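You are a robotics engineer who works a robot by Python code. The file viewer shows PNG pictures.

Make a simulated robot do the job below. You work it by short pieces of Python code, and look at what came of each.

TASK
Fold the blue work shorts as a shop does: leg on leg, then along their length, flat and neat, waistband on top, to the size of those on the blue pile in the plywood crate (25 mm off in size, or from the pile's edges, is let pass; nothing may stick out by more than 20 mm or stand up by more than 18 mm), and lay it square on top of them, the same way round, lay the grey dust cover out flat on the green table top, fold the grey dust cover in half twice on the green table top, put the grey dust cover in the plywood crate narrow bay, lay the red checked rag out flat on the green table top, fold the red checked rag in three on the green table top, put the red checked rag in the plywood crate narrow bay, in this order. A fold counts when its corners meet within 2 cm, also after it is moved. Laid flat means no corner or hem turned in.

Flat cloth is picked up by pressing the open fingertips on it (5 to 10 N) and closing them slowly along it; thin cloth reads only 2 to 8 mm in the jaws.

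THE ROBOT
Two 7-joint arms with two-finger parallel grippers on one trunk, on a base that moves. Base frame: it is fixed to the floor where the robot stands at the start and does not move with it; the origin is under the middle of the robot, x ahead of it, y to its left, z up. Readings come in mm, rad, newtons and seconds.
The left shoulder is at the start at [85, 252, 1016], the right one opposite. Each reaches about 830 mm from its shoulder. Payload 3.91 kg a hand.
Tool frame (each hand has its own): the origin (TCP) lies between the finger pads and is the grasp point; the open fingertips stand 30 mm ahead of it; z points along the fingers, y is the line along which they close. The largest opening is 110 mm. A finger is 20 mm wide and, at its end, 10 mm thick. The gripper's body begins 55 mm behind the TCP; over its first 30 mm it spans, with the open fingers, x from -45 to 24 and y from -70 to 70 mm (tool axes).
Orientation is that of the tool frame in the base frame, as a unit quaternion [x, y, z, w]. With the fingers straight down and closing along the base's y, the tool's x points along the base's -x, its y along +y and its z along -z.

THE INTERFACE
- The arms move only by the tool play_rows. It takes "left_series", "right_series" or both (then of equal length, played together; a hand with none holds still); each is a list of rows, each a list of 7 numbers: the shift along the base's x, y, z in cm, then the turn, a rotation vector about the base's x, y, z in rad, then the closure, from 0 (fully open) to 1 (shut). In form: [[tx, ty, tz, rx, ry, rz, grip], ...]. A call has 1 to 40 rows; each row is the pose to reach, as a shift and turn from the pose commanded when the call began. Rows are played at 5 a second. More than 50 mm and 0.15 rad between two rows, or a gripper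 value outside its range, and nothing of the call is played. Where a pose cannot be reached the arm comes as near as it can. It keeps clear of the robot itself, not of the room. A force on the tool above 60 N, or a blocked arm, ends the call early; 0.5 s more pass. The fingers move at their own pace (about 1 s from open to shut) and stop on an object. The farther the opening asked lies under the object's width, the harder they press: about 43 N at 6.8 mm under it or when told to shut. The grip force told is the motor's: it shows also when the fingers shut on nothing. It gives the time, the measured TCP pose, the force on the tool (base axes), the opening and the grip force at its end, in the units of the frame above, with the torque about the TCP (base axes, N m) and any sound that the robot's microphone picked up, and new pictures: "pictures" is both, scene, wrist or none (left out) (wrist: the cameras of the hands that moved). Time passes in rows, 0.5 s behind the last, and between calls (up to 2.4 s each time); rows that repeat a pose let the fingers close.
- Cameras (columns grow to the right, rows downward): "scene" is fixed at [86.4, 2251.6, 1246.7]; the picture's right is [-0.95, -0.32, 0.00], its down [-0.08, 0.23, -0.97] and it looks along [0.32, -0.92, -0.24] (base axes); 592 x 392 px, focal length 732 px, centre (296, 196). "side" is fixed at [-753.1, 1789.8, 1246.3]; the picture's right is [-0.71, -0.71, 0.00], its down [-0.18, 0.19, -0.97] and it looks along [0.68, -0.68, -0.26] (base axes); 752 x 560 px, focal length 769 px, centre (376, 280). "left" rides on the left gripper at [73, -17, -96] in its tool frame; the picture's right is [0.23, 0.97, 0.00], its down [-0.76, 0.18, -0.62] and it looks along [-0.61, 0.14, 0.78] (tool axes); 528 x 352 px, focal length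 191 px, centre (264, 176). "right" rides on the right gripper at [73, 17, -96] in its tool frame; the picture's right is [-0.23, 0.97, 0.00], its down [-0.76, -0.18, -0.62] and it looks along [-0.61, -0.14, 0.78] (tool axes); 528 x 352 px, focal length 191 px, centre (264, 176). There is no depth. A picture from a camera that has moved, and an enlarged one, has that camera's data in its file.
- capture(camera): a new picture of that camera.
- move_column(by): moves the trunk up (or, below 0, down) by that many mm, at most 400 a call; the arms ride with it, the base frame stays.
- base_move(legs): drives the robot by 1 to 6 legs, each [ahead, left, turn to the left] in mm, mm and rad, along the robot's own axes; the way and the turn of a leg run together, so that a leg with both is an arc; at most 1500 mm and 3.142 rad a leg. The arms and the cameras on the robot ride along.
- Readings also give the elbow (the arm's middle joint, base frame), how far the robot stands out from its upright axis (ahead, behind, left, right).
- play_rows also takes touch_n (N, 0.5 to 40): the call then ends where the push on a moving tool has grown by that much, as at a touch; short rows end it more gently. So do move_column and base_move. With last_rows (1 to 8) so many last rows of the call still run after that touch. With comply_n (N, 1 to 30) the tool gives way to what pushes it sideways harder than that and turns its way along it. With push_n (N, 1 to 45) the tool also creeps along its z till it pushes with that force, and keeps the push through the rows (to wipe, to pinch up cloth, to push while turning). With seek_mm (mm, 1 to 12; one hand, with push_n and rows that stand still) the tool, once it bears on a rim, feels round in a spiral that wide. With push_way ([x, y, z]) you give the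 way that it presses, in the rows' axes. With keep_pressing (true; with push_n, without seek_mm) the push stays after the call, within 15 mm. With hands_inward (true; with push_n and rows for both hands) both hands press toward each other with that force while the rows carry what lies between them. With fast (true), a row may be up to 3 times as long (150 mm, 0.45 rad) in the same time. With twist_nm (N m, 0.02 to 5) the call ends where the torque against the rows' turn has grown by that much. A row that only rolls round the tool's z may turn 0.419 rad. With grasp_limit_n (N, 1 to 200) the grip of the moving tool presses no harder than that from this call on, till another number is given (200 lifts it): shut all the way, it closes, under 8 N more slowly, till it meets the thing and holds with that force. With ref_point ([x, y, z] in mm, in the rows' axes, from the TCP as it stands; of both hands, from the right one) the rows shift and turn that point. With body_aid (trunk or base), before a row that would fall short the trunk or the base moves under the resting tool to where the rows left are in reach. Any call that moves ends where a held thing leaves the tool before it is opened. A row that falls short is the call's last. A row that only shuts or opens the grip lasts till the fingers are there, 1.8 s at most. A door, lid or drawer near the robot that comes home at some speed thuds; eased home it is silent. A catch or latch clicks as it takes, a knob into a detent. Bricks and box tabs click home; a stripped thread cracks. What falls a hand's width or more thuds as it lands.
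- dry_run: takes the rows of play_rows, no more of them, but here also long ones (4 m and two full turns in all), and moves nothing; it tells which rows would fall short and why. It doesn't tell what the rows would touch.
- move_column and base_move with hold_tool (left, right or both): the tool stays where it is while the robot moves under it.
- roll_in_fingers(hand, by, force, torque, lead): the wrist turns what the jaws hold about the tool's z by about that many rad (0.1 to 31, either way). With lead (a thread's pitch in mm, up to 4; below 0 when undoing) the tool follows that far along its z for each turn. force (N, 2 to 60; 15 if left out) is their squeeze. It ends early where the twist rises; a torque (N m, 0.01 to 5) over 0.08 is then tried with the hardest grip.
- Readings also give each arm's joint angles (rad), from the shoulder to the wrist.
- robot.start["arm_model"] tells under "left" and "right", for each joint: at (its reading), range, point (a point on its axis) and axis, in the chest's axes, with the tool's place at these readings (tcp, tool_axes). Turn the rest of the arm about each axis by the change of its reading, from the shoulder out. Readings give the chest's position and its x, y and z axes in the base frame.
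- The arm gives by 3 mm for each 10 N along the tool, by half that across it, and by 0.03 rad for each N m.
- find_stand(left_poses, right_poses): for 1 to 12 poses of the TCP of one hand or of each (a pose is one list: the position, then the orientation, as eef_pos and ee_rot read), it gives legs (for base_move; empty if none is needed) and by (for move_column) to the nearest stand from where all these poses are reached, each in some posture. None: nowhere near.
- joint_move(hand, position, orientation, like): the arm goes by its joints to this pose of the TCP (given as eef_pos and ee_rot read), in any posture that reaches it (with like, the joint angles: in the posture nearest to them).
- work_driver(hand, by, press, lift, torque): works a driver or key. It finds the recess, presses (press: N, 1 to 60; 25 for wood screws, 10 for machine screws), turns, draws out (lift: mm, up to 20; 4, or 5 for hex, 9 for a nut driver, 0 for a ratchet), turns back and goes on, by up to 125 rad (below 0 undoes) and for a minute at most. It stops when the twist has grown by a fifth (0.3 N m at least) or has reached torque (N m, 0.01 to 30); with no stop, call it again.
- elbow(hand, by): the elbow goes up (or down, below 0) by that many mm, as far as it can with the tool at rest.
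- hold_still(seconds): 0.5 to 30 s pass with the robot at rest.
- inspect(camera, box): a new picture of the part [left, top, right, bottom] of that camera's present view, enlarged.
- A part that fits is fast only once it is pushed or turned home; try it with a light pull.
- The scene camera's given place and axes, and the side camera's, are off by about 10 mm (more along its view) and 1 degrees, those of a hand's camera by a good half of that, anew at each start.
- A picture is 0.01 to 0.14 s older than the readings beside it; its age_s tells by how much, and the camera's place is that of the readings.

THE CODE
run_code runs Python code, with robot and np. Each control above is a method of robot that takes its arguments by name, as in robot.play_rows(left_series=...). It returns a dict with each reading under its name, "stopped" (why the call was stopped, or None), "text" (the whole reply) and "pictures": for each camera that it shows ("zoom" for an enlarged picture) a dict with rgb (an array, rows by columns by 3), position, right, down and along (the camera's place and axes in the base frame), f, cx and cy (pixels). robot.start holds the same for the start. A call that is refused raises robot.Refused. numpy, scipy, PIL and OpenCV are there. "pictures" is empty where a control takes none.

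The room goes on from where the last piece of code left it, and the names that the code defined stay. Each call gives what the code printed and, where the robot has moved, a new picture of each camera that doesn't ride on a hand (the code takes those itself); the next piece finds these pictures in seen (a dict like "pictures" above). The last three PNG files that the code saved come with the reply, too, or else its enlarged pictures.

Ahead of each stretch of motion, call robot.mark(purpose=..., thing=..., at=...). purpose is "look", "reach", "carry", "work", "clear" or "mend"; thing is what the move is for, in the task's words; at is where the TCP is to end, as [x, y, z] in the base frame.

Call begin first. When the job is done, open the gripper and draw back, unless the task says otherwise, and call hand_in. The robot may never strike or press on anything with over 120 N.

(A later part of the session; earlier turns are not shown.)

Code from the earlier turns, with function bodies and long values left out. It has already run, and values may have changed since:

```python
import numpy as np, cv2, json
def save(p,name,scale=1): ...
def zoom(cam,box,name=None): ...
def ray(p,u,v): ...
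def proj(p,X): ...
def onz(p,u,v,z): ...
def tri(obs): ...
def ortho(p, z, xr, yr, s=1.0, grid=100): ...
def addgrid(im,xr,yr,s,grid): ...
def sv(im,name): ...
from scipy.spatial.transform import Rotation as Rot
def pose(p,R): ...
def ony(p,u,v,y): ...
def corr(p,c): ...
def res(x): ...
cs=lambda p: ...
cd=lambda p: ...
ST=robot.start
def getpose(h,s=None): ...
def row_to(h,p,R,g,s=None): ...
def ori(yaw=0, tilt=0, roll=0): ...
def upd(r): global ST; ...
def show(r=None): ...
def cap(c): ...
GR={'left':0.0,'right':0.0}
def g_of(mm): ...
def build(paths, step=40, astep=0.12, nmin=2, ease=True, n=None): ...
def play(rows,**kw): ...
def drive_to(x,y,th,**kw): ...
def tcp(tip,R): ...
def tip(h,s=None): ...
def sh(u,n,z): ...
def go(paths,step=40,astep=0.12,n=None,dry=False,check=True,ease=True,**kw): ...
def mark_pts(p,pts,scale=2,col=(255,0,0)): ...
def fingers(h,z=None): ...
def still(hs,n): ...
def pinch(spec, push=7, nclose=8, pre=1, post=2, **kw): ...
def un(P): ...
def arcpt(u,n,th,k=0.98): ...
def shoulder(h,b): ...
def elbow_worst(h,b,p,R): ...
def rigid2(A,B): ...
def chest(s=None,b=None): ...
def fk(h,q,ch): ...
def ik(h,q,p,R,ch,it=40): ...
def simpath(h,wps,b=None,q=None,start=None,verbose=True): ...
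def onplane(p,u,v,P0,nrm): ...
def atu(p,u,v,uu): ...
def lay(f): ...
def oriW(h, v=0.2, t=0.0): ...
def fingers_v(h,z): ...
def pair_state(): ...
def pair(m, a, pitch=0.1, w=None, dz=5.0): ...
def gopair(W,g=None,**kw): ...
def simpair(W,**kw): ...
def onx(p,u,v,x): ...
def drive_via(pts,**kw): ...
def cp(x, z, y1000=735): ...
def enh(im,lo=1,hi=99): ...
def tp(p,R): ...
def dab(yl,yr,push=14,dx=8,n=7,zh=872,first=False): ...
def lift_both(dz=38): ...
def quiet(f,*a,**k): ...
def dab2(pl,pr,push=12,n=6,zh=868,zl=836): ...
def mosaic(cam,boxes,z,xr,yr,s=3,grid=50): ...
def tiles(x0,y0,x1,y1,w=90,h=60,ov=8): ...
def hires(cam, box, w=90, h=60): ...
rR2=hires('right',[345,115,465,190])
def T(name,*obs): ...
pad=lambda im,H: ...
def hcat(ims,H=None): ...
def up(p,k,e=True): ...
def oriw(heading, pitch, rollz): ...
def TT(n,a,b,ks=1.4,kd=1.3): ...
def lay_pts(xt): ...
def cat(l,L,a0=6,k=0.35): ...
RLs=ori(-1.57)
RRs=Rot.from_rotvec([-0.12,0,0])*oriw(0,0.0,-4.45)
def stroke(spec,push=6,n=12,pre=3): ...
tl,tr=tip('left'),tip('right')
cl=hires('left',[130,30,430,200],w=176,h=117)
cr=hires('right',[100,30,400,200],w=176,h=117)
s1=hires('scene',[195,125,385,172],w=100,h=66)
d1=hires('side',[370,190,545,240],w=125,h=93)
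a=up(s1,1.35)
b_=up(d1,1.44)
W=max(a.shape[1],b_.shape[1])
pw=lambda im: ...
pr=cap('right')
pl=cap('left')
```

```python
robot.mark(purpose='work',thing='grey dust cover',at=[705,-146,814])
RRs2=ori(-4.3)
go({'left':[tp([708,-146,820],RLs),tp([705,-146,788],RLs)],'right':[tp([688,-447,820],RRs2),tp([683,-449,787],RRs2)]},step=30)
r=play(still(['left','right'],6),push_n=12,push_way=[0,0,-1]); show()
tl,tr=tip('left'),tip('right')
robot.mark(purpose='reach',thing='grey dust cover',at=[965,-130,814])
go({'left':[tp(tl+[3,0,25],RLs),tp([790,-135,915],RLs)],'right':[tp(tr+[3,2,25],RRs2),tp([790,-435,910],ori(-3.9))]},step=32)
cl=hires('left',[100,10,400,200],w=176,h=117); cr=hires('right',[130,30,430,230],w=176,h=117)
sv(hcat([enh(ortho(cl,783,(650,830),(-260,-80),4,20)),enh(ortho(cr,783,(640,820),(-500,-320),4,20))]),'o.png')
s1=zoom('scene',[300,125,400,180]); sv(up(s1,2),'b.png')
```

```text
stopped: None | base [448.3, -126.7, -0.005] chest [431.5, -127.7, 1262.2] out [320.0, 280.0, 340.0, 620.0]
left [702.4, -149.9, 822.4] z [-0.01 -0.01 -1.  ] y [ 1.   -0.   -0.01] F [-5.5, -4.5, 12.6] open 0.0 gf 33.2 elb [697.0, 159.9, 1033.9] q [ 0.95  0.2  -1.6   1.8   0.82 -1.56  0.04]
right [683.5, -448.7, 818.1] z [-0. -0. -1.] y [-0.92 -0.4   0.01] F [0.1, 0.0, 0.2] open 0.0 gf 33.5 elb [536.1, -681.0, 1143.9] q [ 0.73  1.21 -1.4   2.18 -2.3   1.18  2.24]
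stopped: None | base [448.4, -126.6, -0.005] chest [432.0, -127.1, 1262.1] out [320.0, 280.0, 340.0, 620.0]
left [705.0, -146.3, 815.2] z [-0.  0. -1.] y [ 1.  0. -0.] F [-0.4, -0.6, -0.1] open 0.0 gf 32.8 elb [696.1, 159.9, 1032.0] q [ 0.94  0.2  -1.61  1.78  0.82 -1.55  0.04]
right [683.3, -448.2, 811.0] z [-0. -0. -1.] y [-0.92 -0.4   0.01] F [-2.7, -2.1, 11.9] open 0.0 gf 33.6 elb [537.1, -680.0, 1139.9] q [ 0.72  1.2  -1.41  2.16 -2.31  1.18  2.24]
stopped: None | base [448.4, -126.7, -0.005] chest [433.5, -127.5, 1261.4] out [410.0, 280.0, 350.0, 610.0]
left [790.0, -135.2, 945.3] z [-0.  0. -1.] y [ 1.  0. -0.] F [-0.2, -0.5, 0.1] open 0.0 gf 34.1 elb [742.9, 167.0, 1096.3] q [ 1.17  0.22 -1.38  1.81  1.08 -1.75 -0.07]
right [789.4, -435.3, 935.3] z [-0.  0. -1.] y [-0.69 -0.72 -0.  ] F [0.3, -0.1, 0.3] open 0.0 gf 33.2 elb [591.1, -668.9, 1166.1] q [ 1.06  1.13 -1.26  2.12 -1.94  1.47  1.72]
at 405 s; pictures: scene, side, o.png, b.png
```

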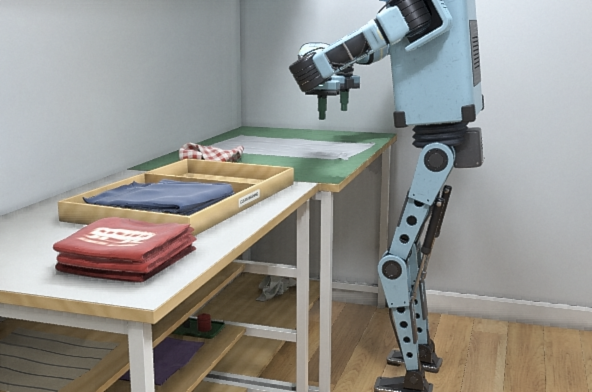

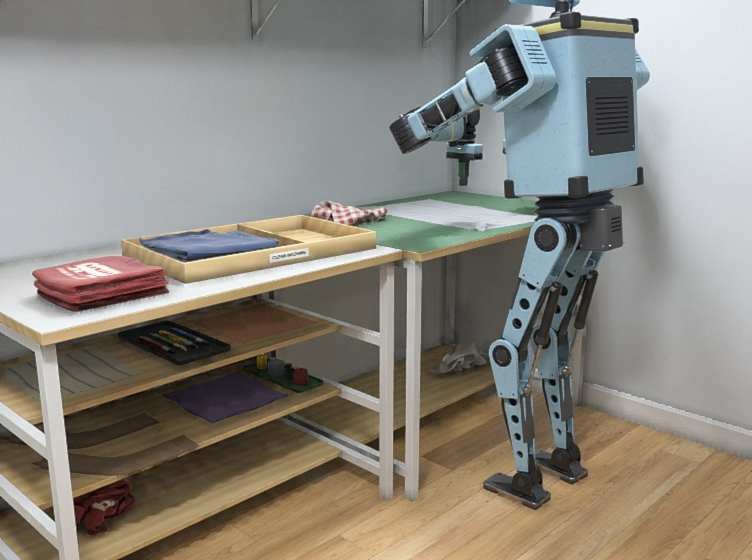

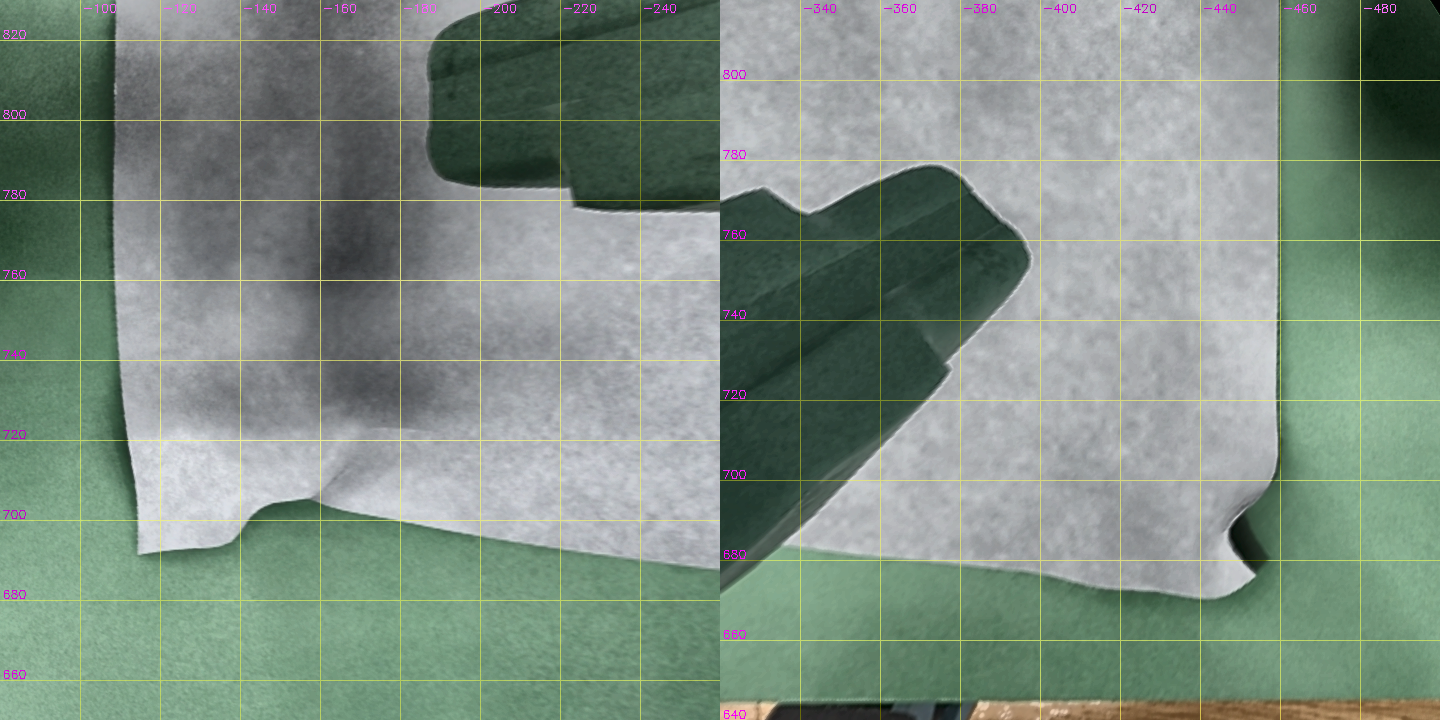

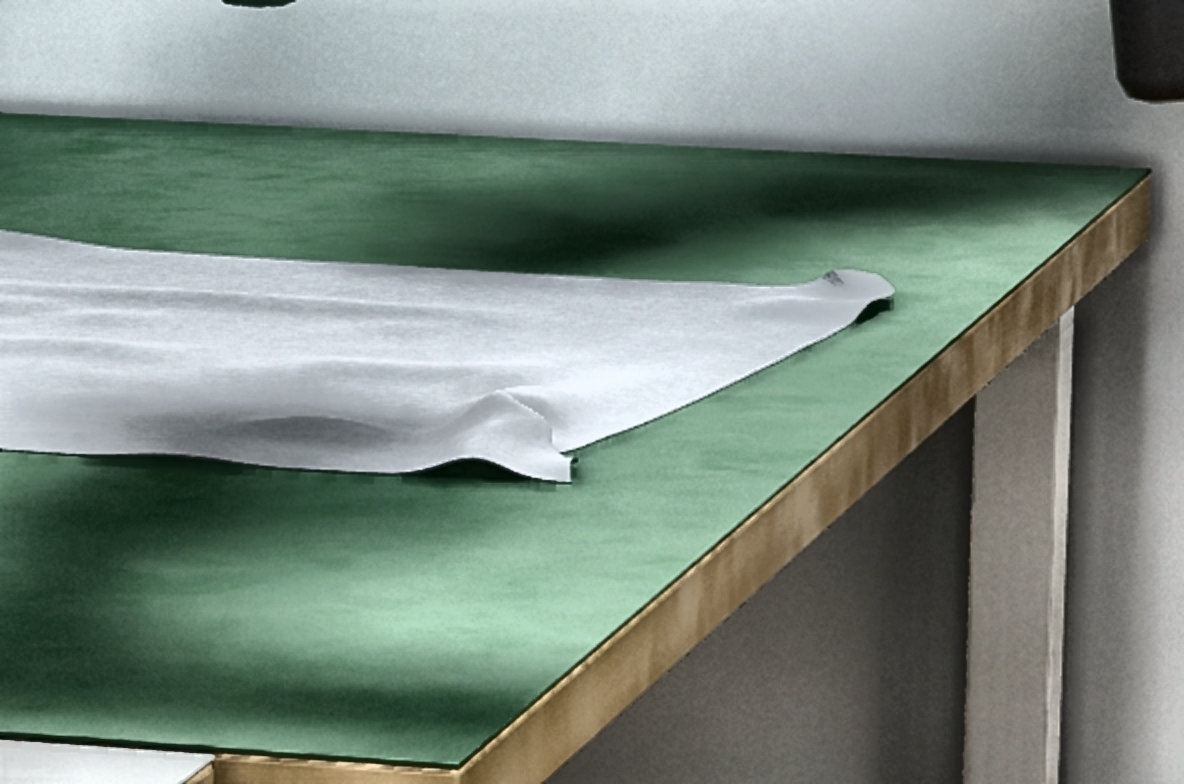

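```python
s1=hires('scene',[195,125,385,172],w=100,h=66); d1=hires('side',[350,190,545,240],w=125,h=93)
S=cs(s1); D=cd(d1)
cl=hires('left',[100,10,528,260],w=176,h=117); cr=hires('right',[0,0,430,260],w=176,h=117)
xr,yr=(620,1330),(-520,-60)
sv(hcat([ortho(S,780,xr,yr,0.85,50),ortho(D,780,xr,yr,0.85,50),ortho(cl,782,xr,yr,0.85,50),ortho(cr,782,xr,yr,0.85,50)]),'o.png')
c2=hires('left',[130,40,250,140],w=90,h=60); sv(up(c2,1.3),'a.png')
```

```text
at 405 s; pictures: o.png, a.png
```

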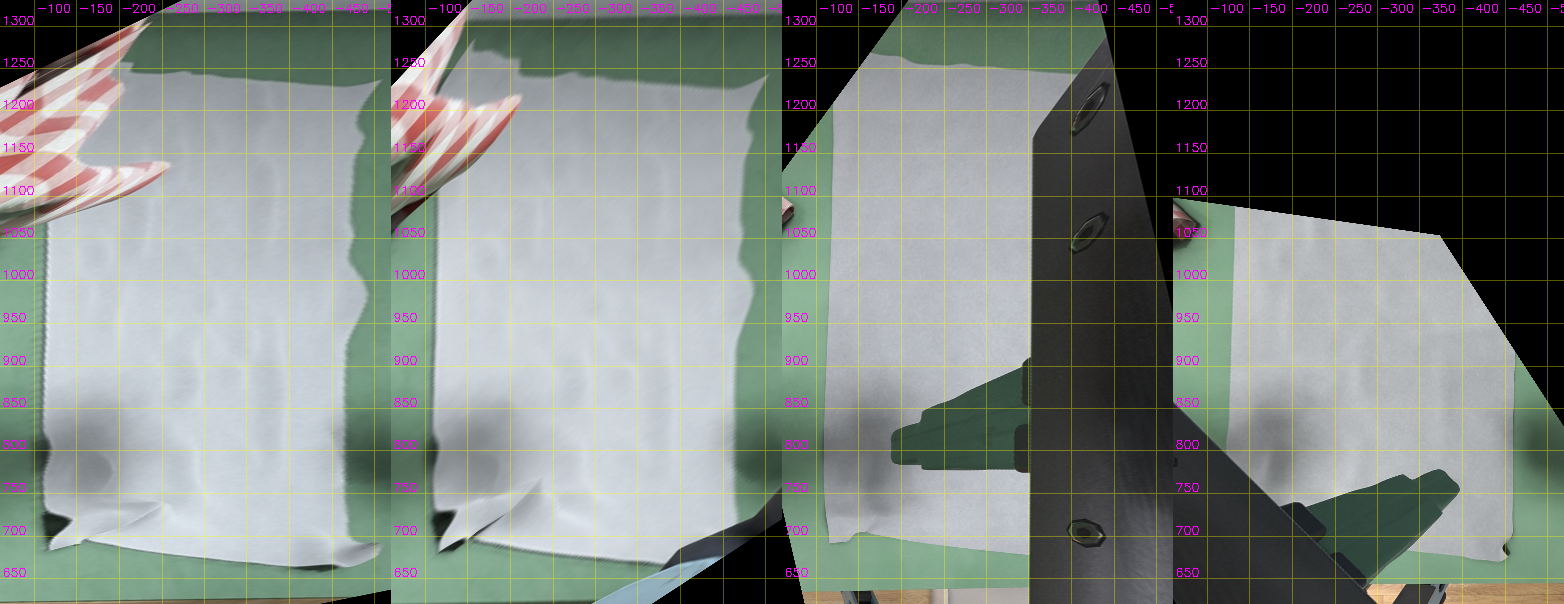

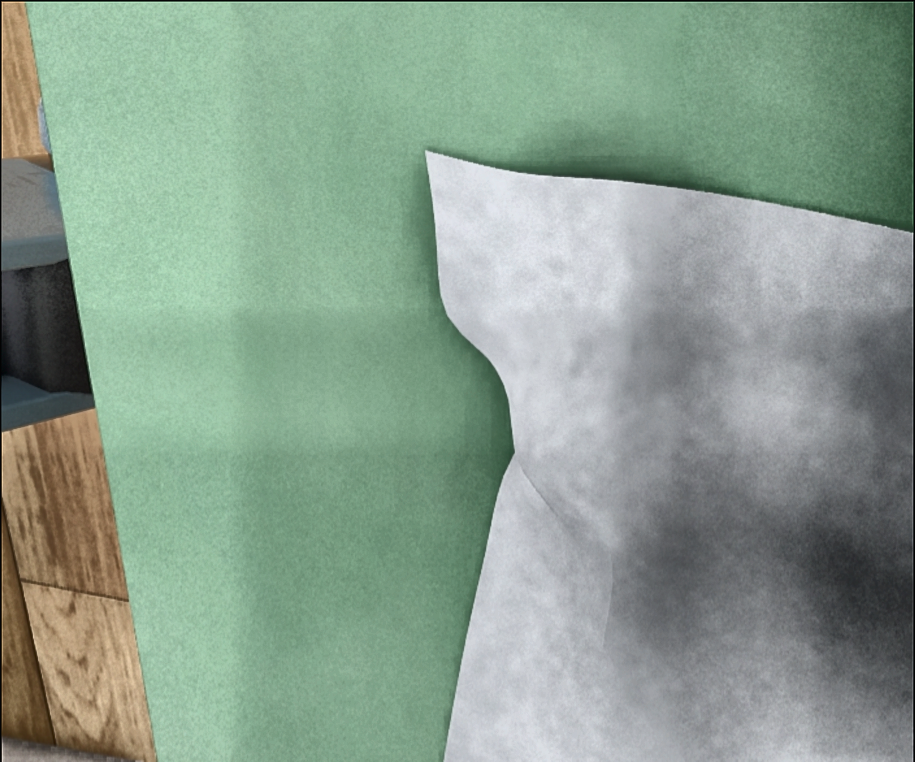

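```python
RX=ori(-1.57)
wl=[(tcp([965,-130,1060],RX),RX,g_of(66))]; wr=[(tcp([950,-445,1056],RX),RX,g_of(66))]
simpath('left',[(p,R) for p,R,g in wl]); simpath('right',[(p,R) for p,R,g in wr])
robot.mark(purpose='reach',thing='grey dust cover',at=[975,-130,814])
go({'left':wl,'right':wr},step=35,astep=0.135)
cl=hires('left',[90,10,450,260],w=132,h=88); cr=hires('right',[90,10,450,260],w=132,h=88)
xr,yr=(640,1300),(-500,-80)
sv(hcat([ortho(cl,782,xr,yr,1.5,50),ortho(cr,780,xr,yr,1.5,50)]),'o.png')
```

```text
left q [ 1.53  0.05 -1.2   1.14  1.26 -1.82 -0.54] min margin 0.19 j6 err 0 elbow [ 785.  112. 1213.] min y 112 z 1113
right q [ 1.52  0.84 -1.26  1.54 -1.7   1.75 -0.91] min margin 0.26 j6 err 0 elbow [ 693. -609. 1225.] min y -667 z 1169
stopped: None | base [448.4, -126.7, -0.005] chest [432.8, -127.4, 1262.0] out [570.0, 280.0, 320.0, 560.0]
left [965.1, -129.4, 1089.7] z [ 0.  0. -1.] y [1.   0.01 0.  ] F [0.0, -0.6, 0.3] open 67.0 gf 0.0 elb [786.2, 115.1, 1221.1] q [ 1.55  0.06 -1.25  1.14  1.31 -1.79 -0.53]
right [950.0, -445.9, 1085.5] z [ 0.    0.01 -1.  ] y [1.   0.01 0.  ] F [0.1, -0.1, 0.2] open 67.0 gf 0.1 elb [692.0, -608.2, 1221.0] q [ 1.5   0.83 -1.22  1.53 -1.71  1.76 -0.92]
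at 410 s; pictures: scene, side, o.png
```

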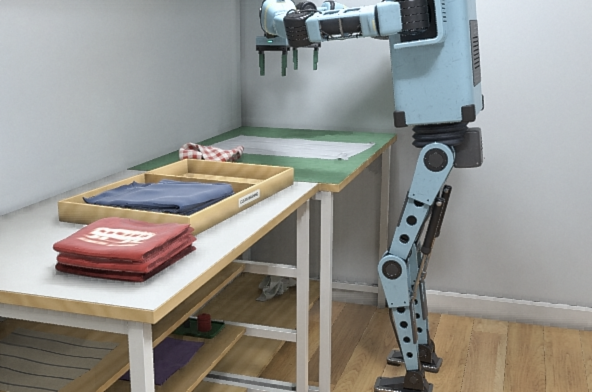

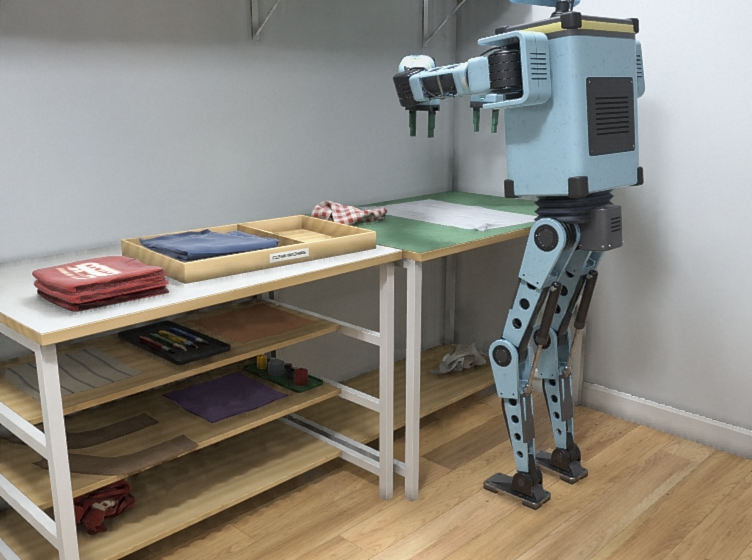

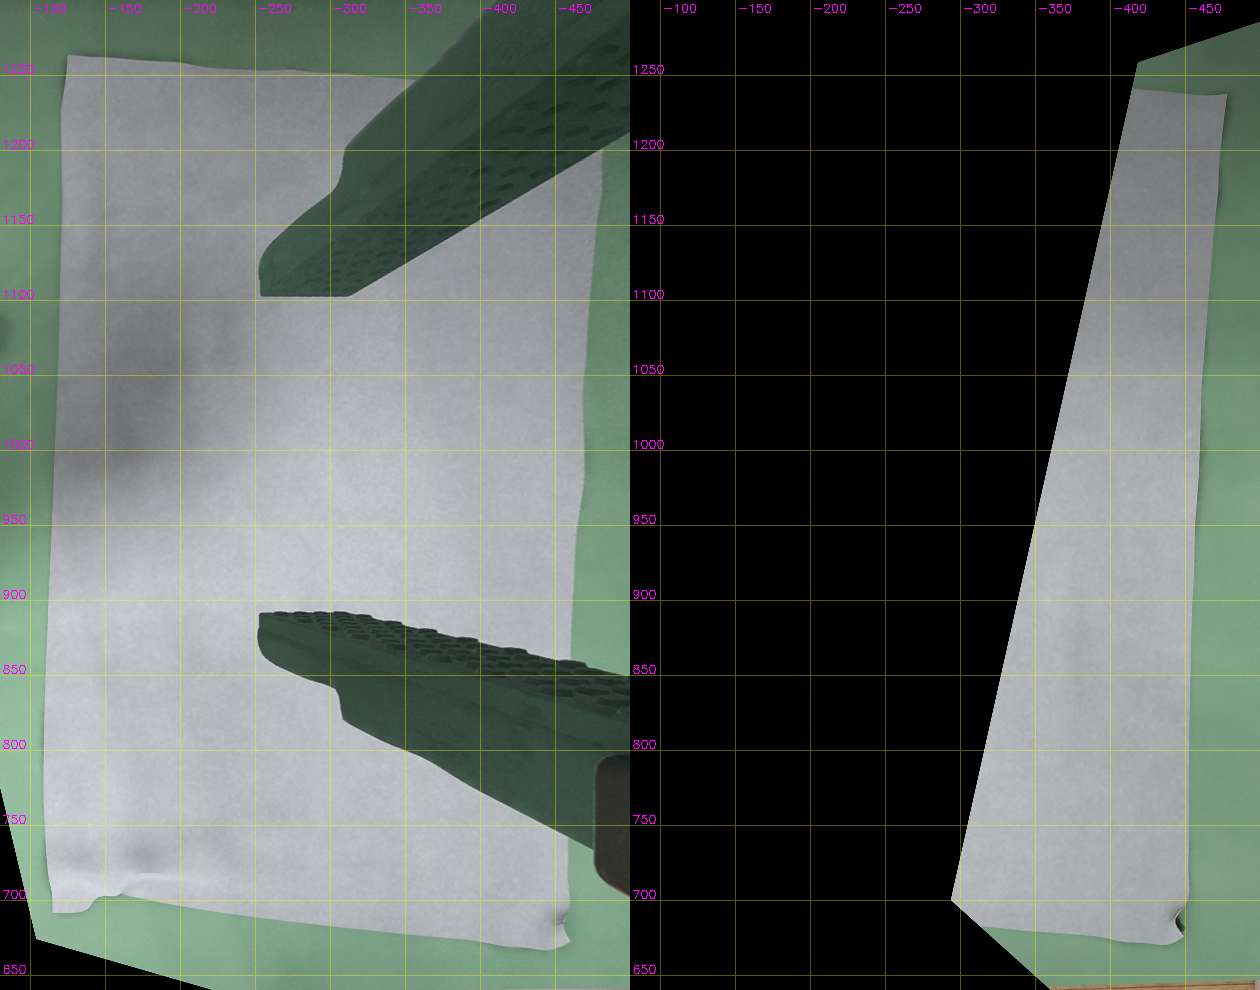

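```python
r=upd(robot.move_column(by=-165)); show()
cl=hires('left',[90,10,450,200],w=180,h=120); cr=hires('right',[90,10,450,200],w=180,h=120)
sv(hcat([ortho(cl,782,(880,1070),(-200,-80),4,20),ortho(cr,779,(860,1050),(-500,-380),4,20)]),'o.png')
```

```text
stopped: None | base [448.4, -126.7, -0.005] chest [505.7, -127.6, 1094.5] out [570.0, 310.0, 330.0, 580.0]
left [965.2, -129.6, 926.0] z [ 0.  0. -1.] y [1.   0.01 0.  ] F [-0.2, -0.6, 0.3] open 67.0 gf 0.0 elb [845.8, 128.0, 995.1] q [ 1.79  0.09 -1.04  1.5   1.18 -2.01 -0.33]
right [950.6, -445.4, 921.6] z [-0.01  0.   -1.  ] y [ 1.    0.01 -0.01] F [0.4, -0.2, 0.0] open 67.0 gf 0.2 elb [727.0, -632.9, 1011.0] q [ 1.69  0.93 -0.93  1.84 -1.74  1.92 -0.78]
at 412 s; pictures: scene, side, o.png
```

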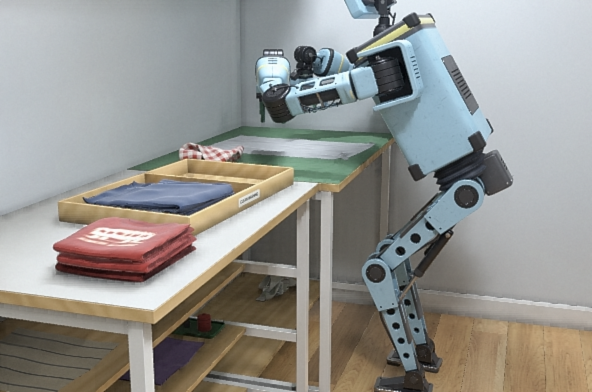

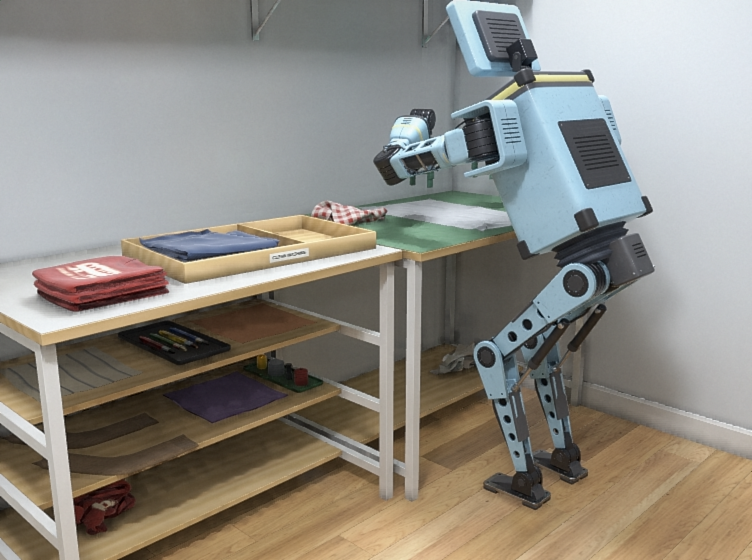

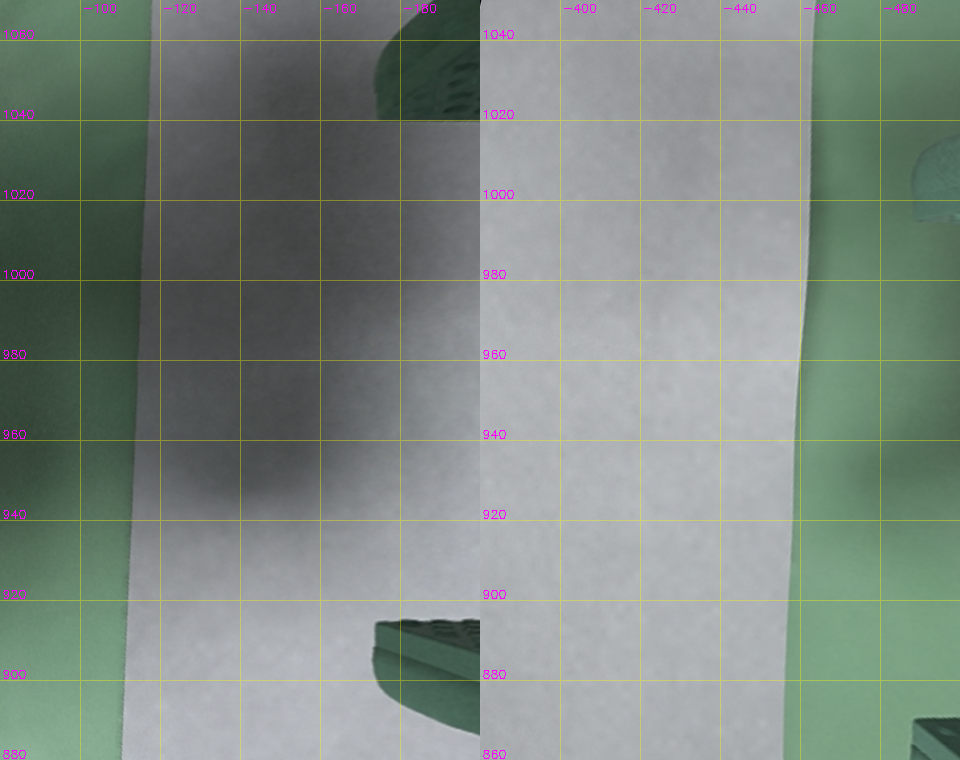

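```python
RP=ori(-1.61)
robot.mark(purpose='reach',thing='grey dust cover',at=[974,-128,814])
go({'left':[(tcp([974,-128,820],RP),RP,None),(tcp([974,-128,789],RP),RP,None)],'right':[(tcp([951,-445,815],RP),RP,None),(tcp([951,-445,785],RP),RP,None)]},step=28)
r=pinch({'left':[0,0,0],'right':[0,0,0]},push=7.5,nclose=16,pre=4,post=2,push_way=[0,0,-1])
print(tip('left'),tip('right'))
cl=hires('left',[170,60,350,200],w=180,h=120); cr=hires('right',[170,60,350,200],w=180,h=120)
sv(hcat([up(cl,1.4),up(cr,1.4)]),'a.png')
s1=hires('scene',[195,115,385,172],w=100,h=66); sv(up(s1,1.35),'b.png')
```

```text
stopped: None | base [448.4, -126.7, -0.005] chest [505.7, -127.6, 1094.9] out [580.0, 310.0, 350.0, 590.0]
left [974.1, -128.2, 817.5] z [ 0.  0. -1.] y [ 1.   -0.04  0.  ] F [-0.2, -0.7, 0.6] open 67.0 gf 0.0 elb [839.9, 148.0, 978.1] q [ 1.76  0.16 -1.32  1.44  1.2  -1.7  -0.4 ]
right [950.8, -445.5, 815.3] z [ 0.01 -0.   -1.  ] y [ 1.   -0.04  0.01] F [0.0, 0.1, 0.2] open 67.0 gf 0.1 elb [709.1, -637.0, 983.0] q [ 1.54  0.96 -1.07  1.82 -1.87  1.67 -0.77]
stopped: None | base [448.4, -126.7, -0.005] chest [505.1, -127.4, 1094.6] out [580.0, 310.0, 350.0, 580.0]
left [973.6, -128.6, 814.6] z [-0. -0. -1.] y [ 1.   -0.04 -0.  ] F [-2.2, -0.7, 6.3] open 2.9 gf 16.2 elb [838.9, 148.0, 975.1] q [ 1.75  0.16 -1.32  1.43  1.19 -1.7  -0.4 ]
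right [951.9, -444.4, 809.5] z [ 0.01 -0.   -1.  ] y [ 1.   -0.04  0.01] F [2.2, 0.6, 7.6] open 3.6 gf 7.0 elb [709.1, -636.1, 980.1] q [ 1.54  0.95 -1.07  1.81 -1.89  1.66 -0.77]
[ 973.557 -128.642  784.6  ] [ 952.196 -444.448  779.501]
at 424 s; pictures: scene, side, a.png, b.png
```

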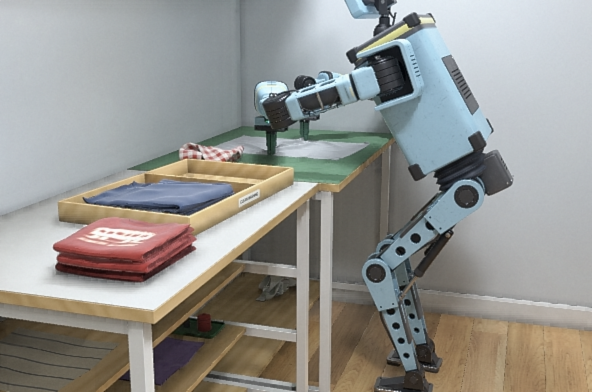

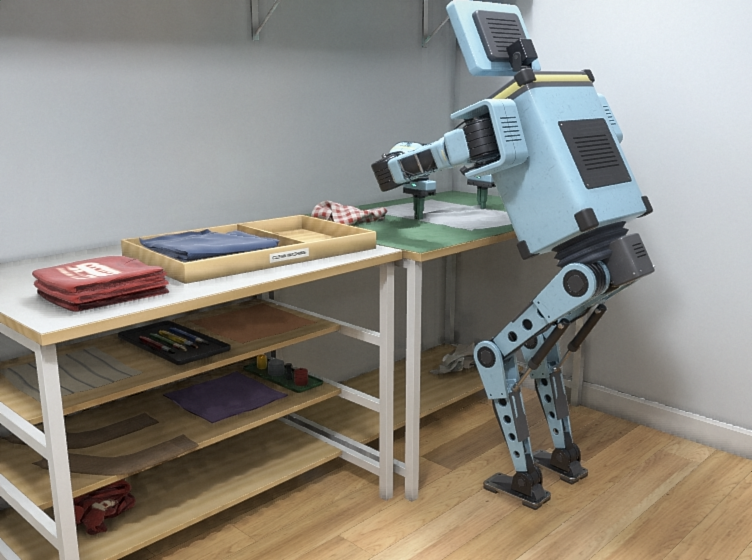

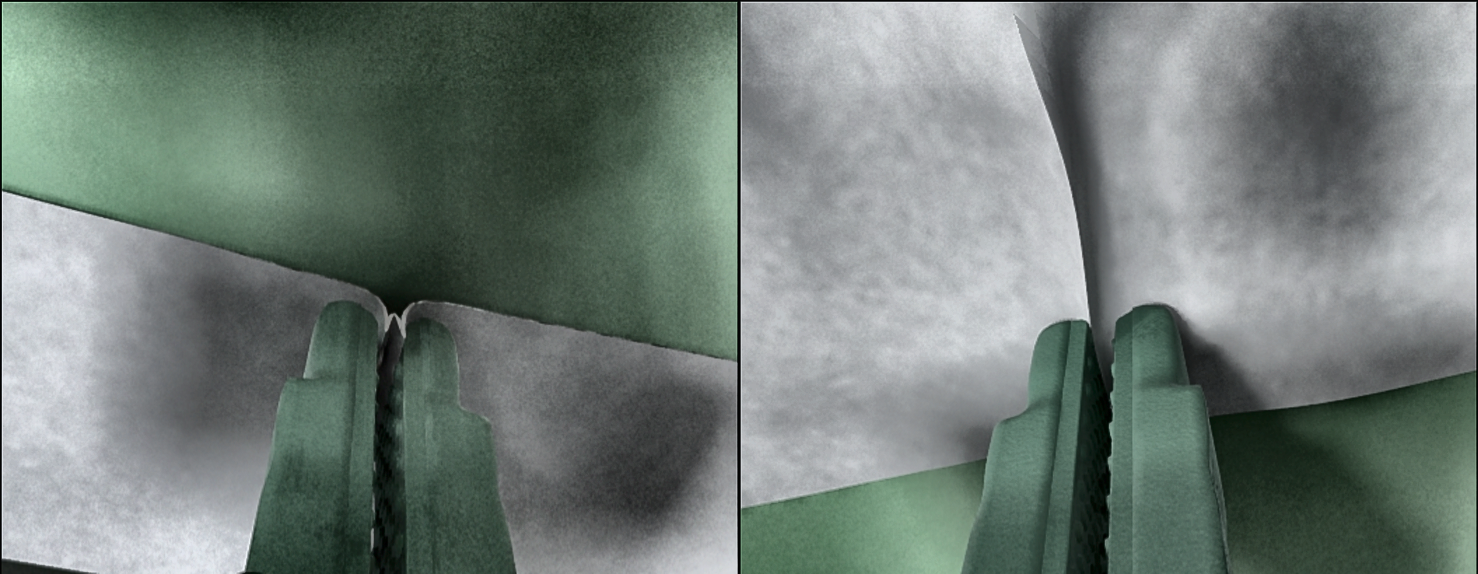

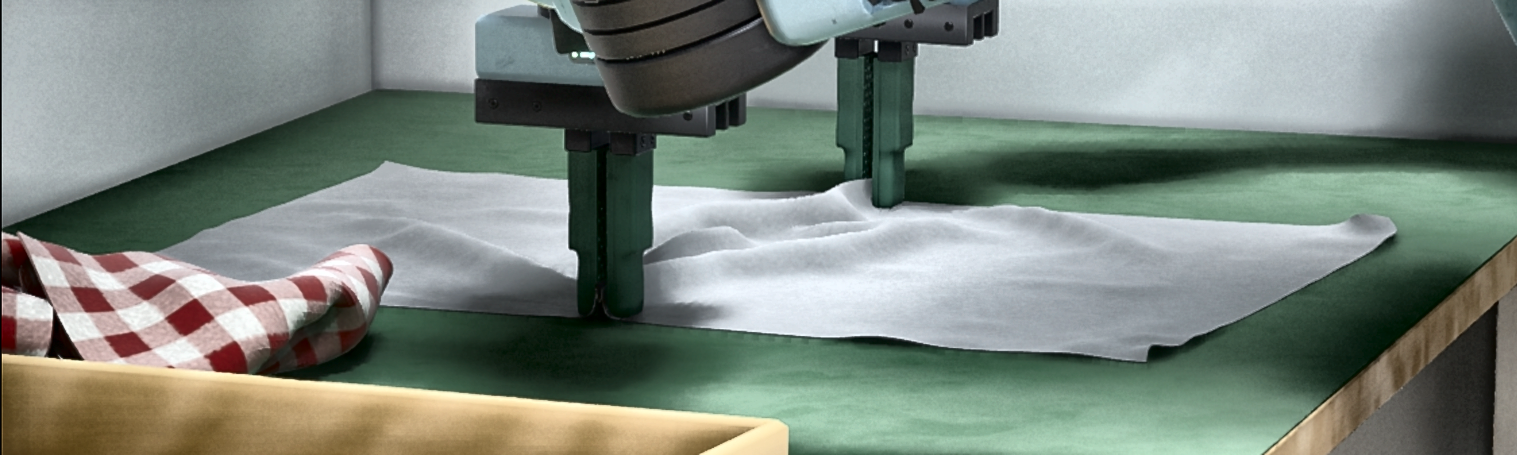

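```python
robot.mark(purpose='work',thing='grey dust cover',at=[850,-128,1120])
RP0=ori(-1.57)
go({'left':[tp([970,-128,830],RP),tp([915,-127,935],RP0)],'right':[tp([955,-445,826],RP),tp([915,-445,931],RP0)]},step=20)
r=upd(robot.move_column(by=165)); show()
```

```text
stopped: None | base [448.4, -126.7, -0.005] chest [505.8, -127.8, 1095.0] out [520.0, 310.0, 360.0, 600.0]
left [914.8, -126.2, 962.4] z [ 0.  0. -1.] y [ 1. -0.  0.] F [0.0, -1.0, 0.0] open 2.9 gf 16.0 elb [855.1, 171.2, 1093.9] q [ 2.12  0.23 -1.39  1.7   1.6  -1.76 -0.1 ]
right [914.3, -445.4, 956.6] z [-0.01 -0.   -1.  ] y [ 1.   -0.   -0.01] F [0.3, -0.1, 0.0] open 1.8 gf 42.8 elb [707.9, -655.9, 1062.9] q [ 1.92  1.05 -1.15  1.97 -1.55  1.86 -0.67]
stopped: None | base [448.4, -126.7, -0.005] chest [433.5, -127.4, 1262.2] out [520.0, 280.0, 340.0, 570.0]
left [916.0, -126.4, 1124.7] z [ 0.  0. -1.] y [ 1. -0.  0.] F [-0.2, -0.4, 0.3] open 2.9 gf 15.7 elb [786.0, 139.1, 1225.0] q [ 1.56  0.13 -1.2   1.4   1.36 -1.89 -0.36]
right [914.9, -445.1, 1119.0] z [-0. -0. -1.] y [ 1. -0. -0.] F [-0.1, 0.4, -0.1] open 1.8 gf 42.5 elb [679.1, -621.1, 1218.0] q [ 1.45  0.88 -1.08  1.69 -1.7   1.89 -0.82]
at 429 s; pictures: scene, side
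```

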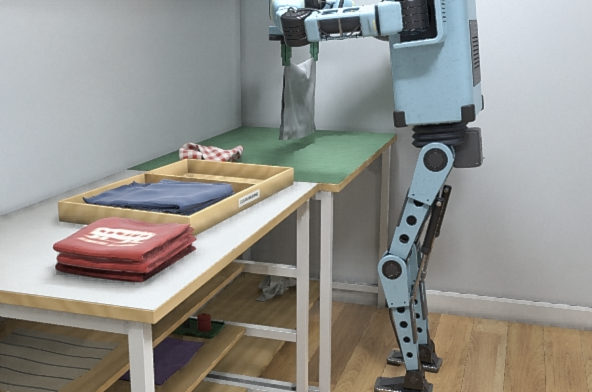

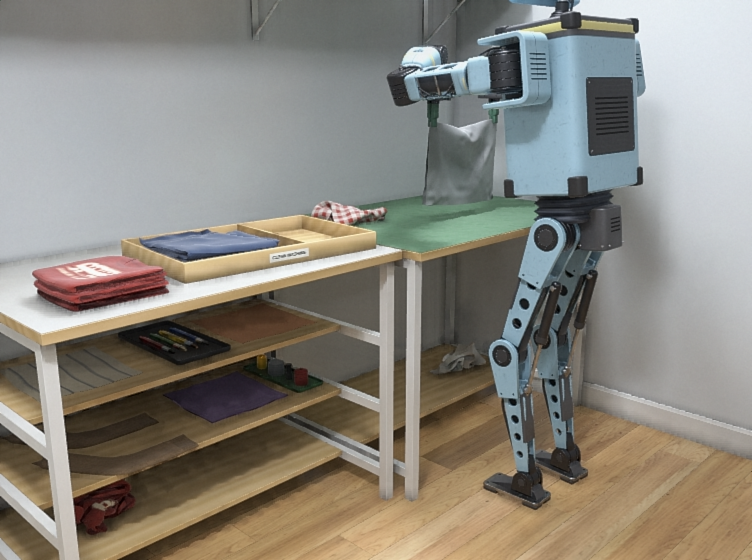

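```python
sH=zoom('scene',[235,55,385,170]); dH=zoom('side',[385,115,545,240])
sv(hcat([up(sH,1.3),up(dH,1.0)]),'a.png')
sH=zoom('scene',[255,120,335,170]); dH=zoom('side',[395,180,495,240])
sv(hcat([up(sH,1.3),up(dH,1.0)]),'b.png')
```

```text
at 430 s; pictures: a.png, b.png
```

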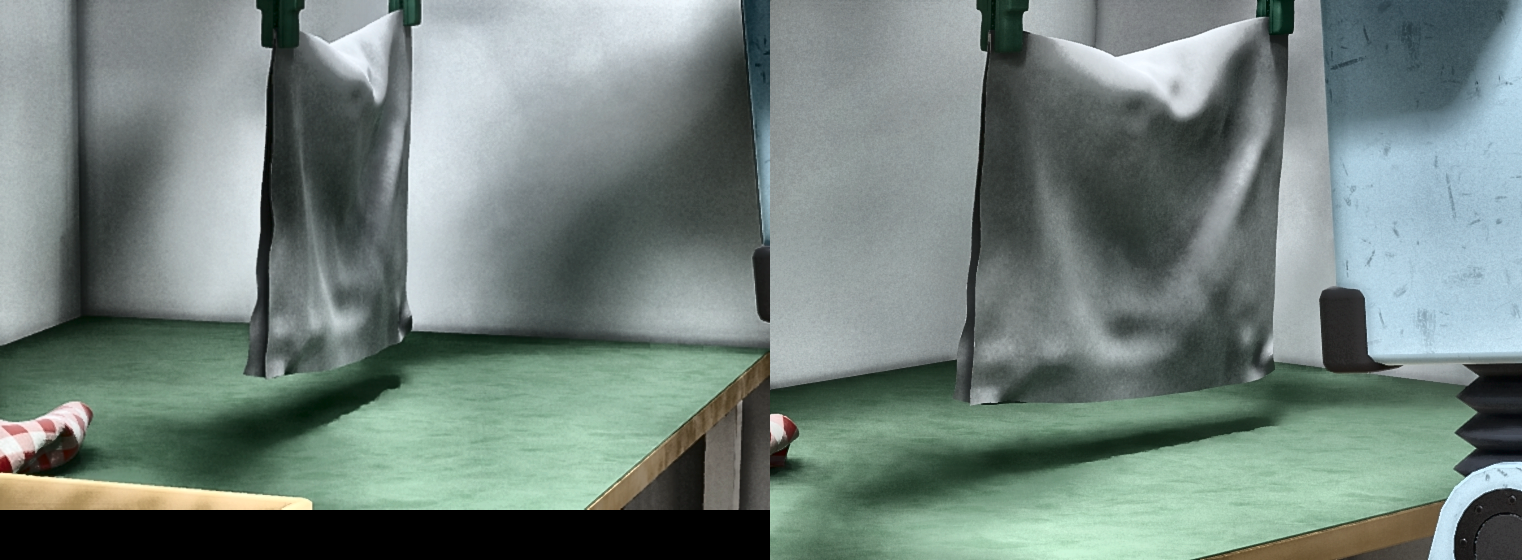

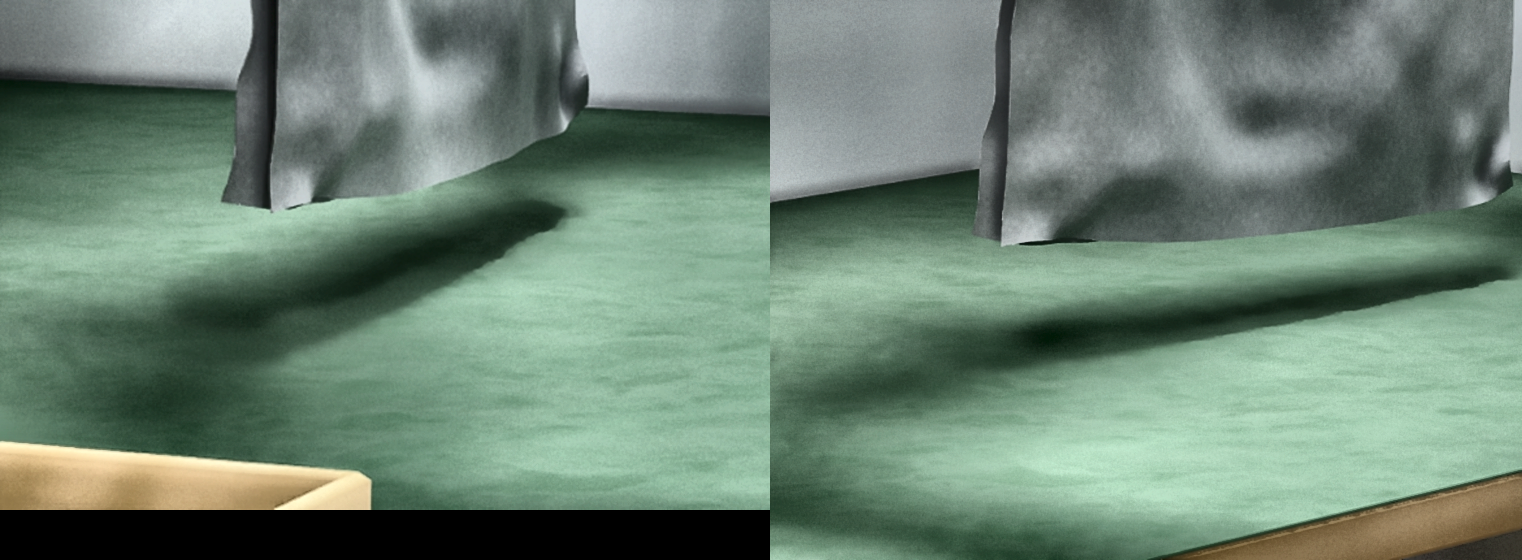

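```python
b=ST['robot x, y, heading']
RLq=oriw(0,0.08,-1.57); RRq=oriw(0,0.08,-1.57)
wl=[tp([b[0]+330,b[1]+164,1088],RLq)]; wr=[tp([b[0]+330,b[1]-164,1083],RRq)]
simpath('left',[(p,R) for p,R,g in wl]); simpath('right',[(p,R) for p,R,g in wr])
t_l=[tp([b[0]+285,b[1]+164,1070],RP0),tp([b[0]+285,b[1]+164,1010],RP0),tp([b[0]+430,b[1]+164,880],RP0),tp([b[0]+610,b[1]+164,790],RP0)]
t_r=[tp([b[0]+285,b[1]-164,1065],RP0),tp([b[0]+285,b[1]-164,1005],RP0),tp([b[0]+430,b[1]-164,875],RP0),tp([b[0]+610,b[1]-164,785],RP0)]
simpath('left',[(p,R) for p,R,g in wl+t_l]); simpath('right',[(p,R) for p,R,g in wr+t_r])
go({'left':wl+t_l,'right':wr+t_r},dry=True)
```

```text
left q [ 1.39  0.71 -1.06  2.28  1.51 -1.95 -0.08] min margin 0.06 j6 err 0 elbow [ 717.  321. 1193.] min y 173 z 1193
right q [ 1.41  0.71 -1.11  2.28 -1.64  1.91 -0.09] min margin 0.10 j6 err 0 elbow [ 714. -577. 1198.] min y -622 z 1198
left q [ 1.26 -0.   -1.34  0.27  1.22 -1.22 -1.28] min margin 0.06 j6 err 18 elbow [ 760.   93. 1128.] min y 93 z 1107
right q [ 1.27 -0.07 -1.37  0.14 -1.89  1.2  -1.34] min margin 0.10 j6 err 24 elbow [ 756. -327. 1130.] min y -622 z 1109
DRY 21 left hand would fall short: row 21 (row 21: the arm is stretched; short by 15.0 mm and 0.0 rad; the last pose is in reach with the trunk moved by -100.0 mm; with body_aid the robot looks for a place from which the rows are in reach)
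right hand would fall short: row 21 (row 21: the arm is stretched; short by 19.0 mm and 0.0 rad; the last pose is in reach with the trunk moved by -100.0 mm; with body_aid the robot looks for a place from which the rows are in reach)
at 430 s; pictures: scene, side
```

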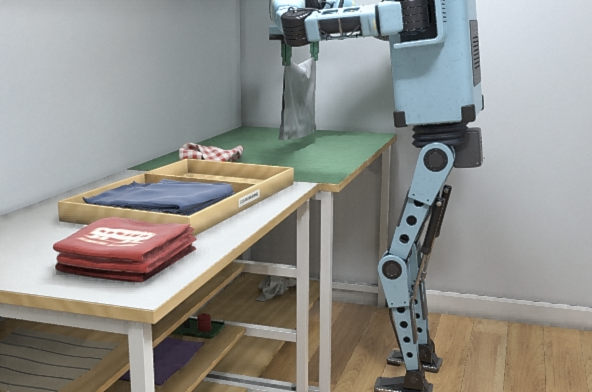

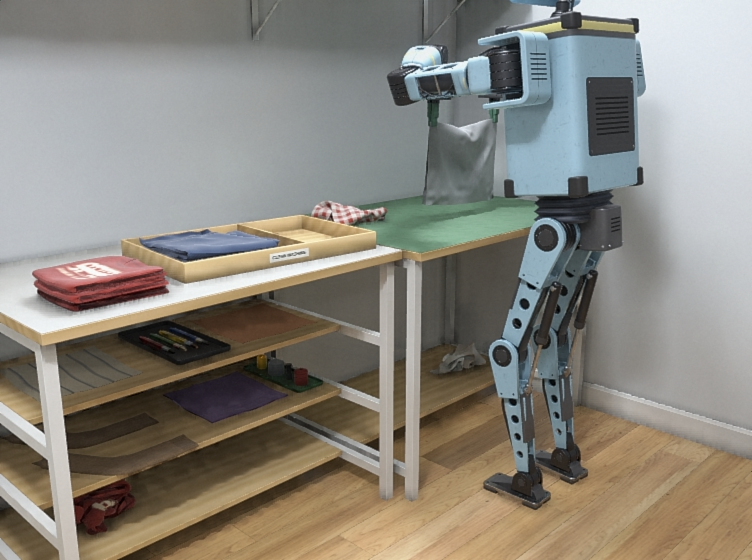

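```python
show()
print(wl,wr)
a=cap('side'); b=cap('scene')
save(a,'s1.png') if False else None
from PIL import Image
Image.fromarray(a['rgb']).save('s1.png'); Image.fromarray(b['rgb']).save('s2.png')
```

```text
stopped: None | base [448.4, -126.7, -0.005] chest [433.5, -127.4, 1262.2] out [520.0, 280.0, 340.0, 570.0]
left [916.0, -126.4, 1124.7] z [ 0.  0. -1.] y [ 1. -0.  0.] F [-0.2, -0.4, 0.3] open 2.9 gf 15.7 elb [786.0, 139.1, 1225.0] q [ 1.56  0.13 -1.2   1.4   1.36 -1.89 -0.36]
right [914.9, -445.1, 1119.0] z [-0. -0. -1.] y [ 1. -0. -0.] F [-0.1, 0.4, -0.1] open 1.8 gf 42.5 elb [679.1, -621.1, 1218.0] q [ 1.45  0.88 -1.08  1.69 -1.7   1.89 -0.82]
[(array([ 776.003,   37.3  , 1117.904]), Rotation.from_matrix(array([[-0.001,  0.997,  0.08 ],
                            [ 1.   ,  0.001,  0.   ],
                            [-0.   ,  0.08 , -0.997]])), 1.0)] [(array([ 776.003, -290.7  , 1112.904]), Rotation.from_matrix(array([[-0.001,  0.997,  0.08 ],
                            [ 1.   ,  0.001,  0.   ],
                            [-0.   ,  0.08 , -0.997]])), 1.0)]
at 430 s; pictures: s1.png, s2.png
```

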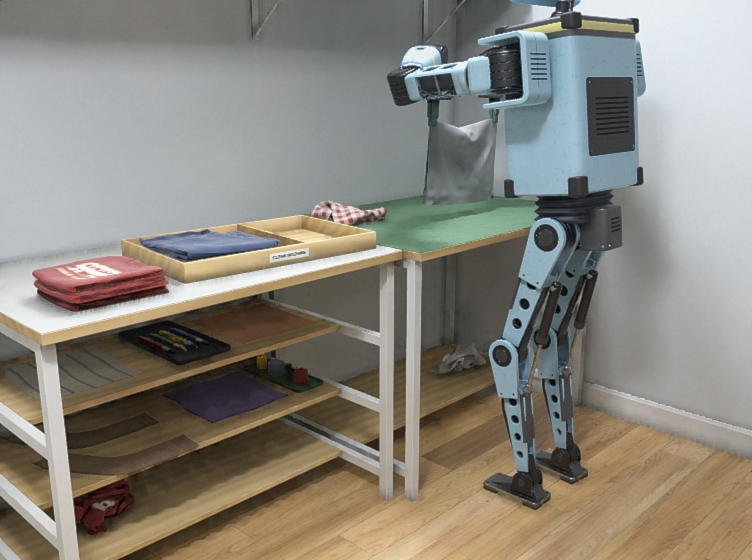

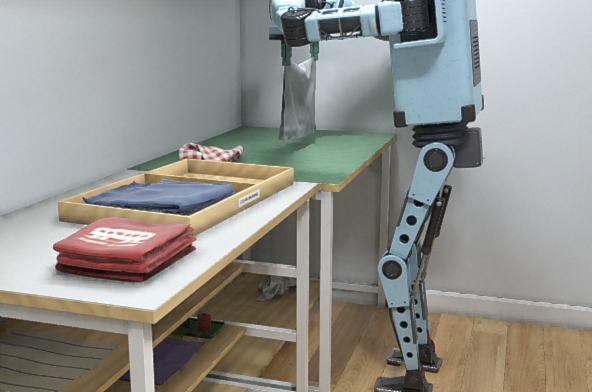

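```python
th=0.45; u=np.array([np.cos(th),-np.sin(th),0]); v=np.array([np.sin(th),np.cos(th),0])
P=np.array([597,-240,778.]); quad=[P,P+285*u,P+285*u+355*v,P+355*v]
print(np.round(quad))
im=ortho(rR2,778,(560,1330),(-500,300),0.9)
pts=np.array([[(300-q[1])*0.9,(1330-q[0])*0.9] for q in quad],np.int32); cv2.polylines(im,[pts],True,(255,255,0),1)
Image.fromarray(im).save('o.png')
h=hires('scene',[250,40,340,160]); Image.fromarray(h['rgb']).save('h.png')
```

```text
[[ 597. -240.  778.]
 [ 854. -364.  778.]
 [1008.  -44.  778.]
 [ 751.   80.  778.]]
at 430 s; pictures: o.png, h.png
```

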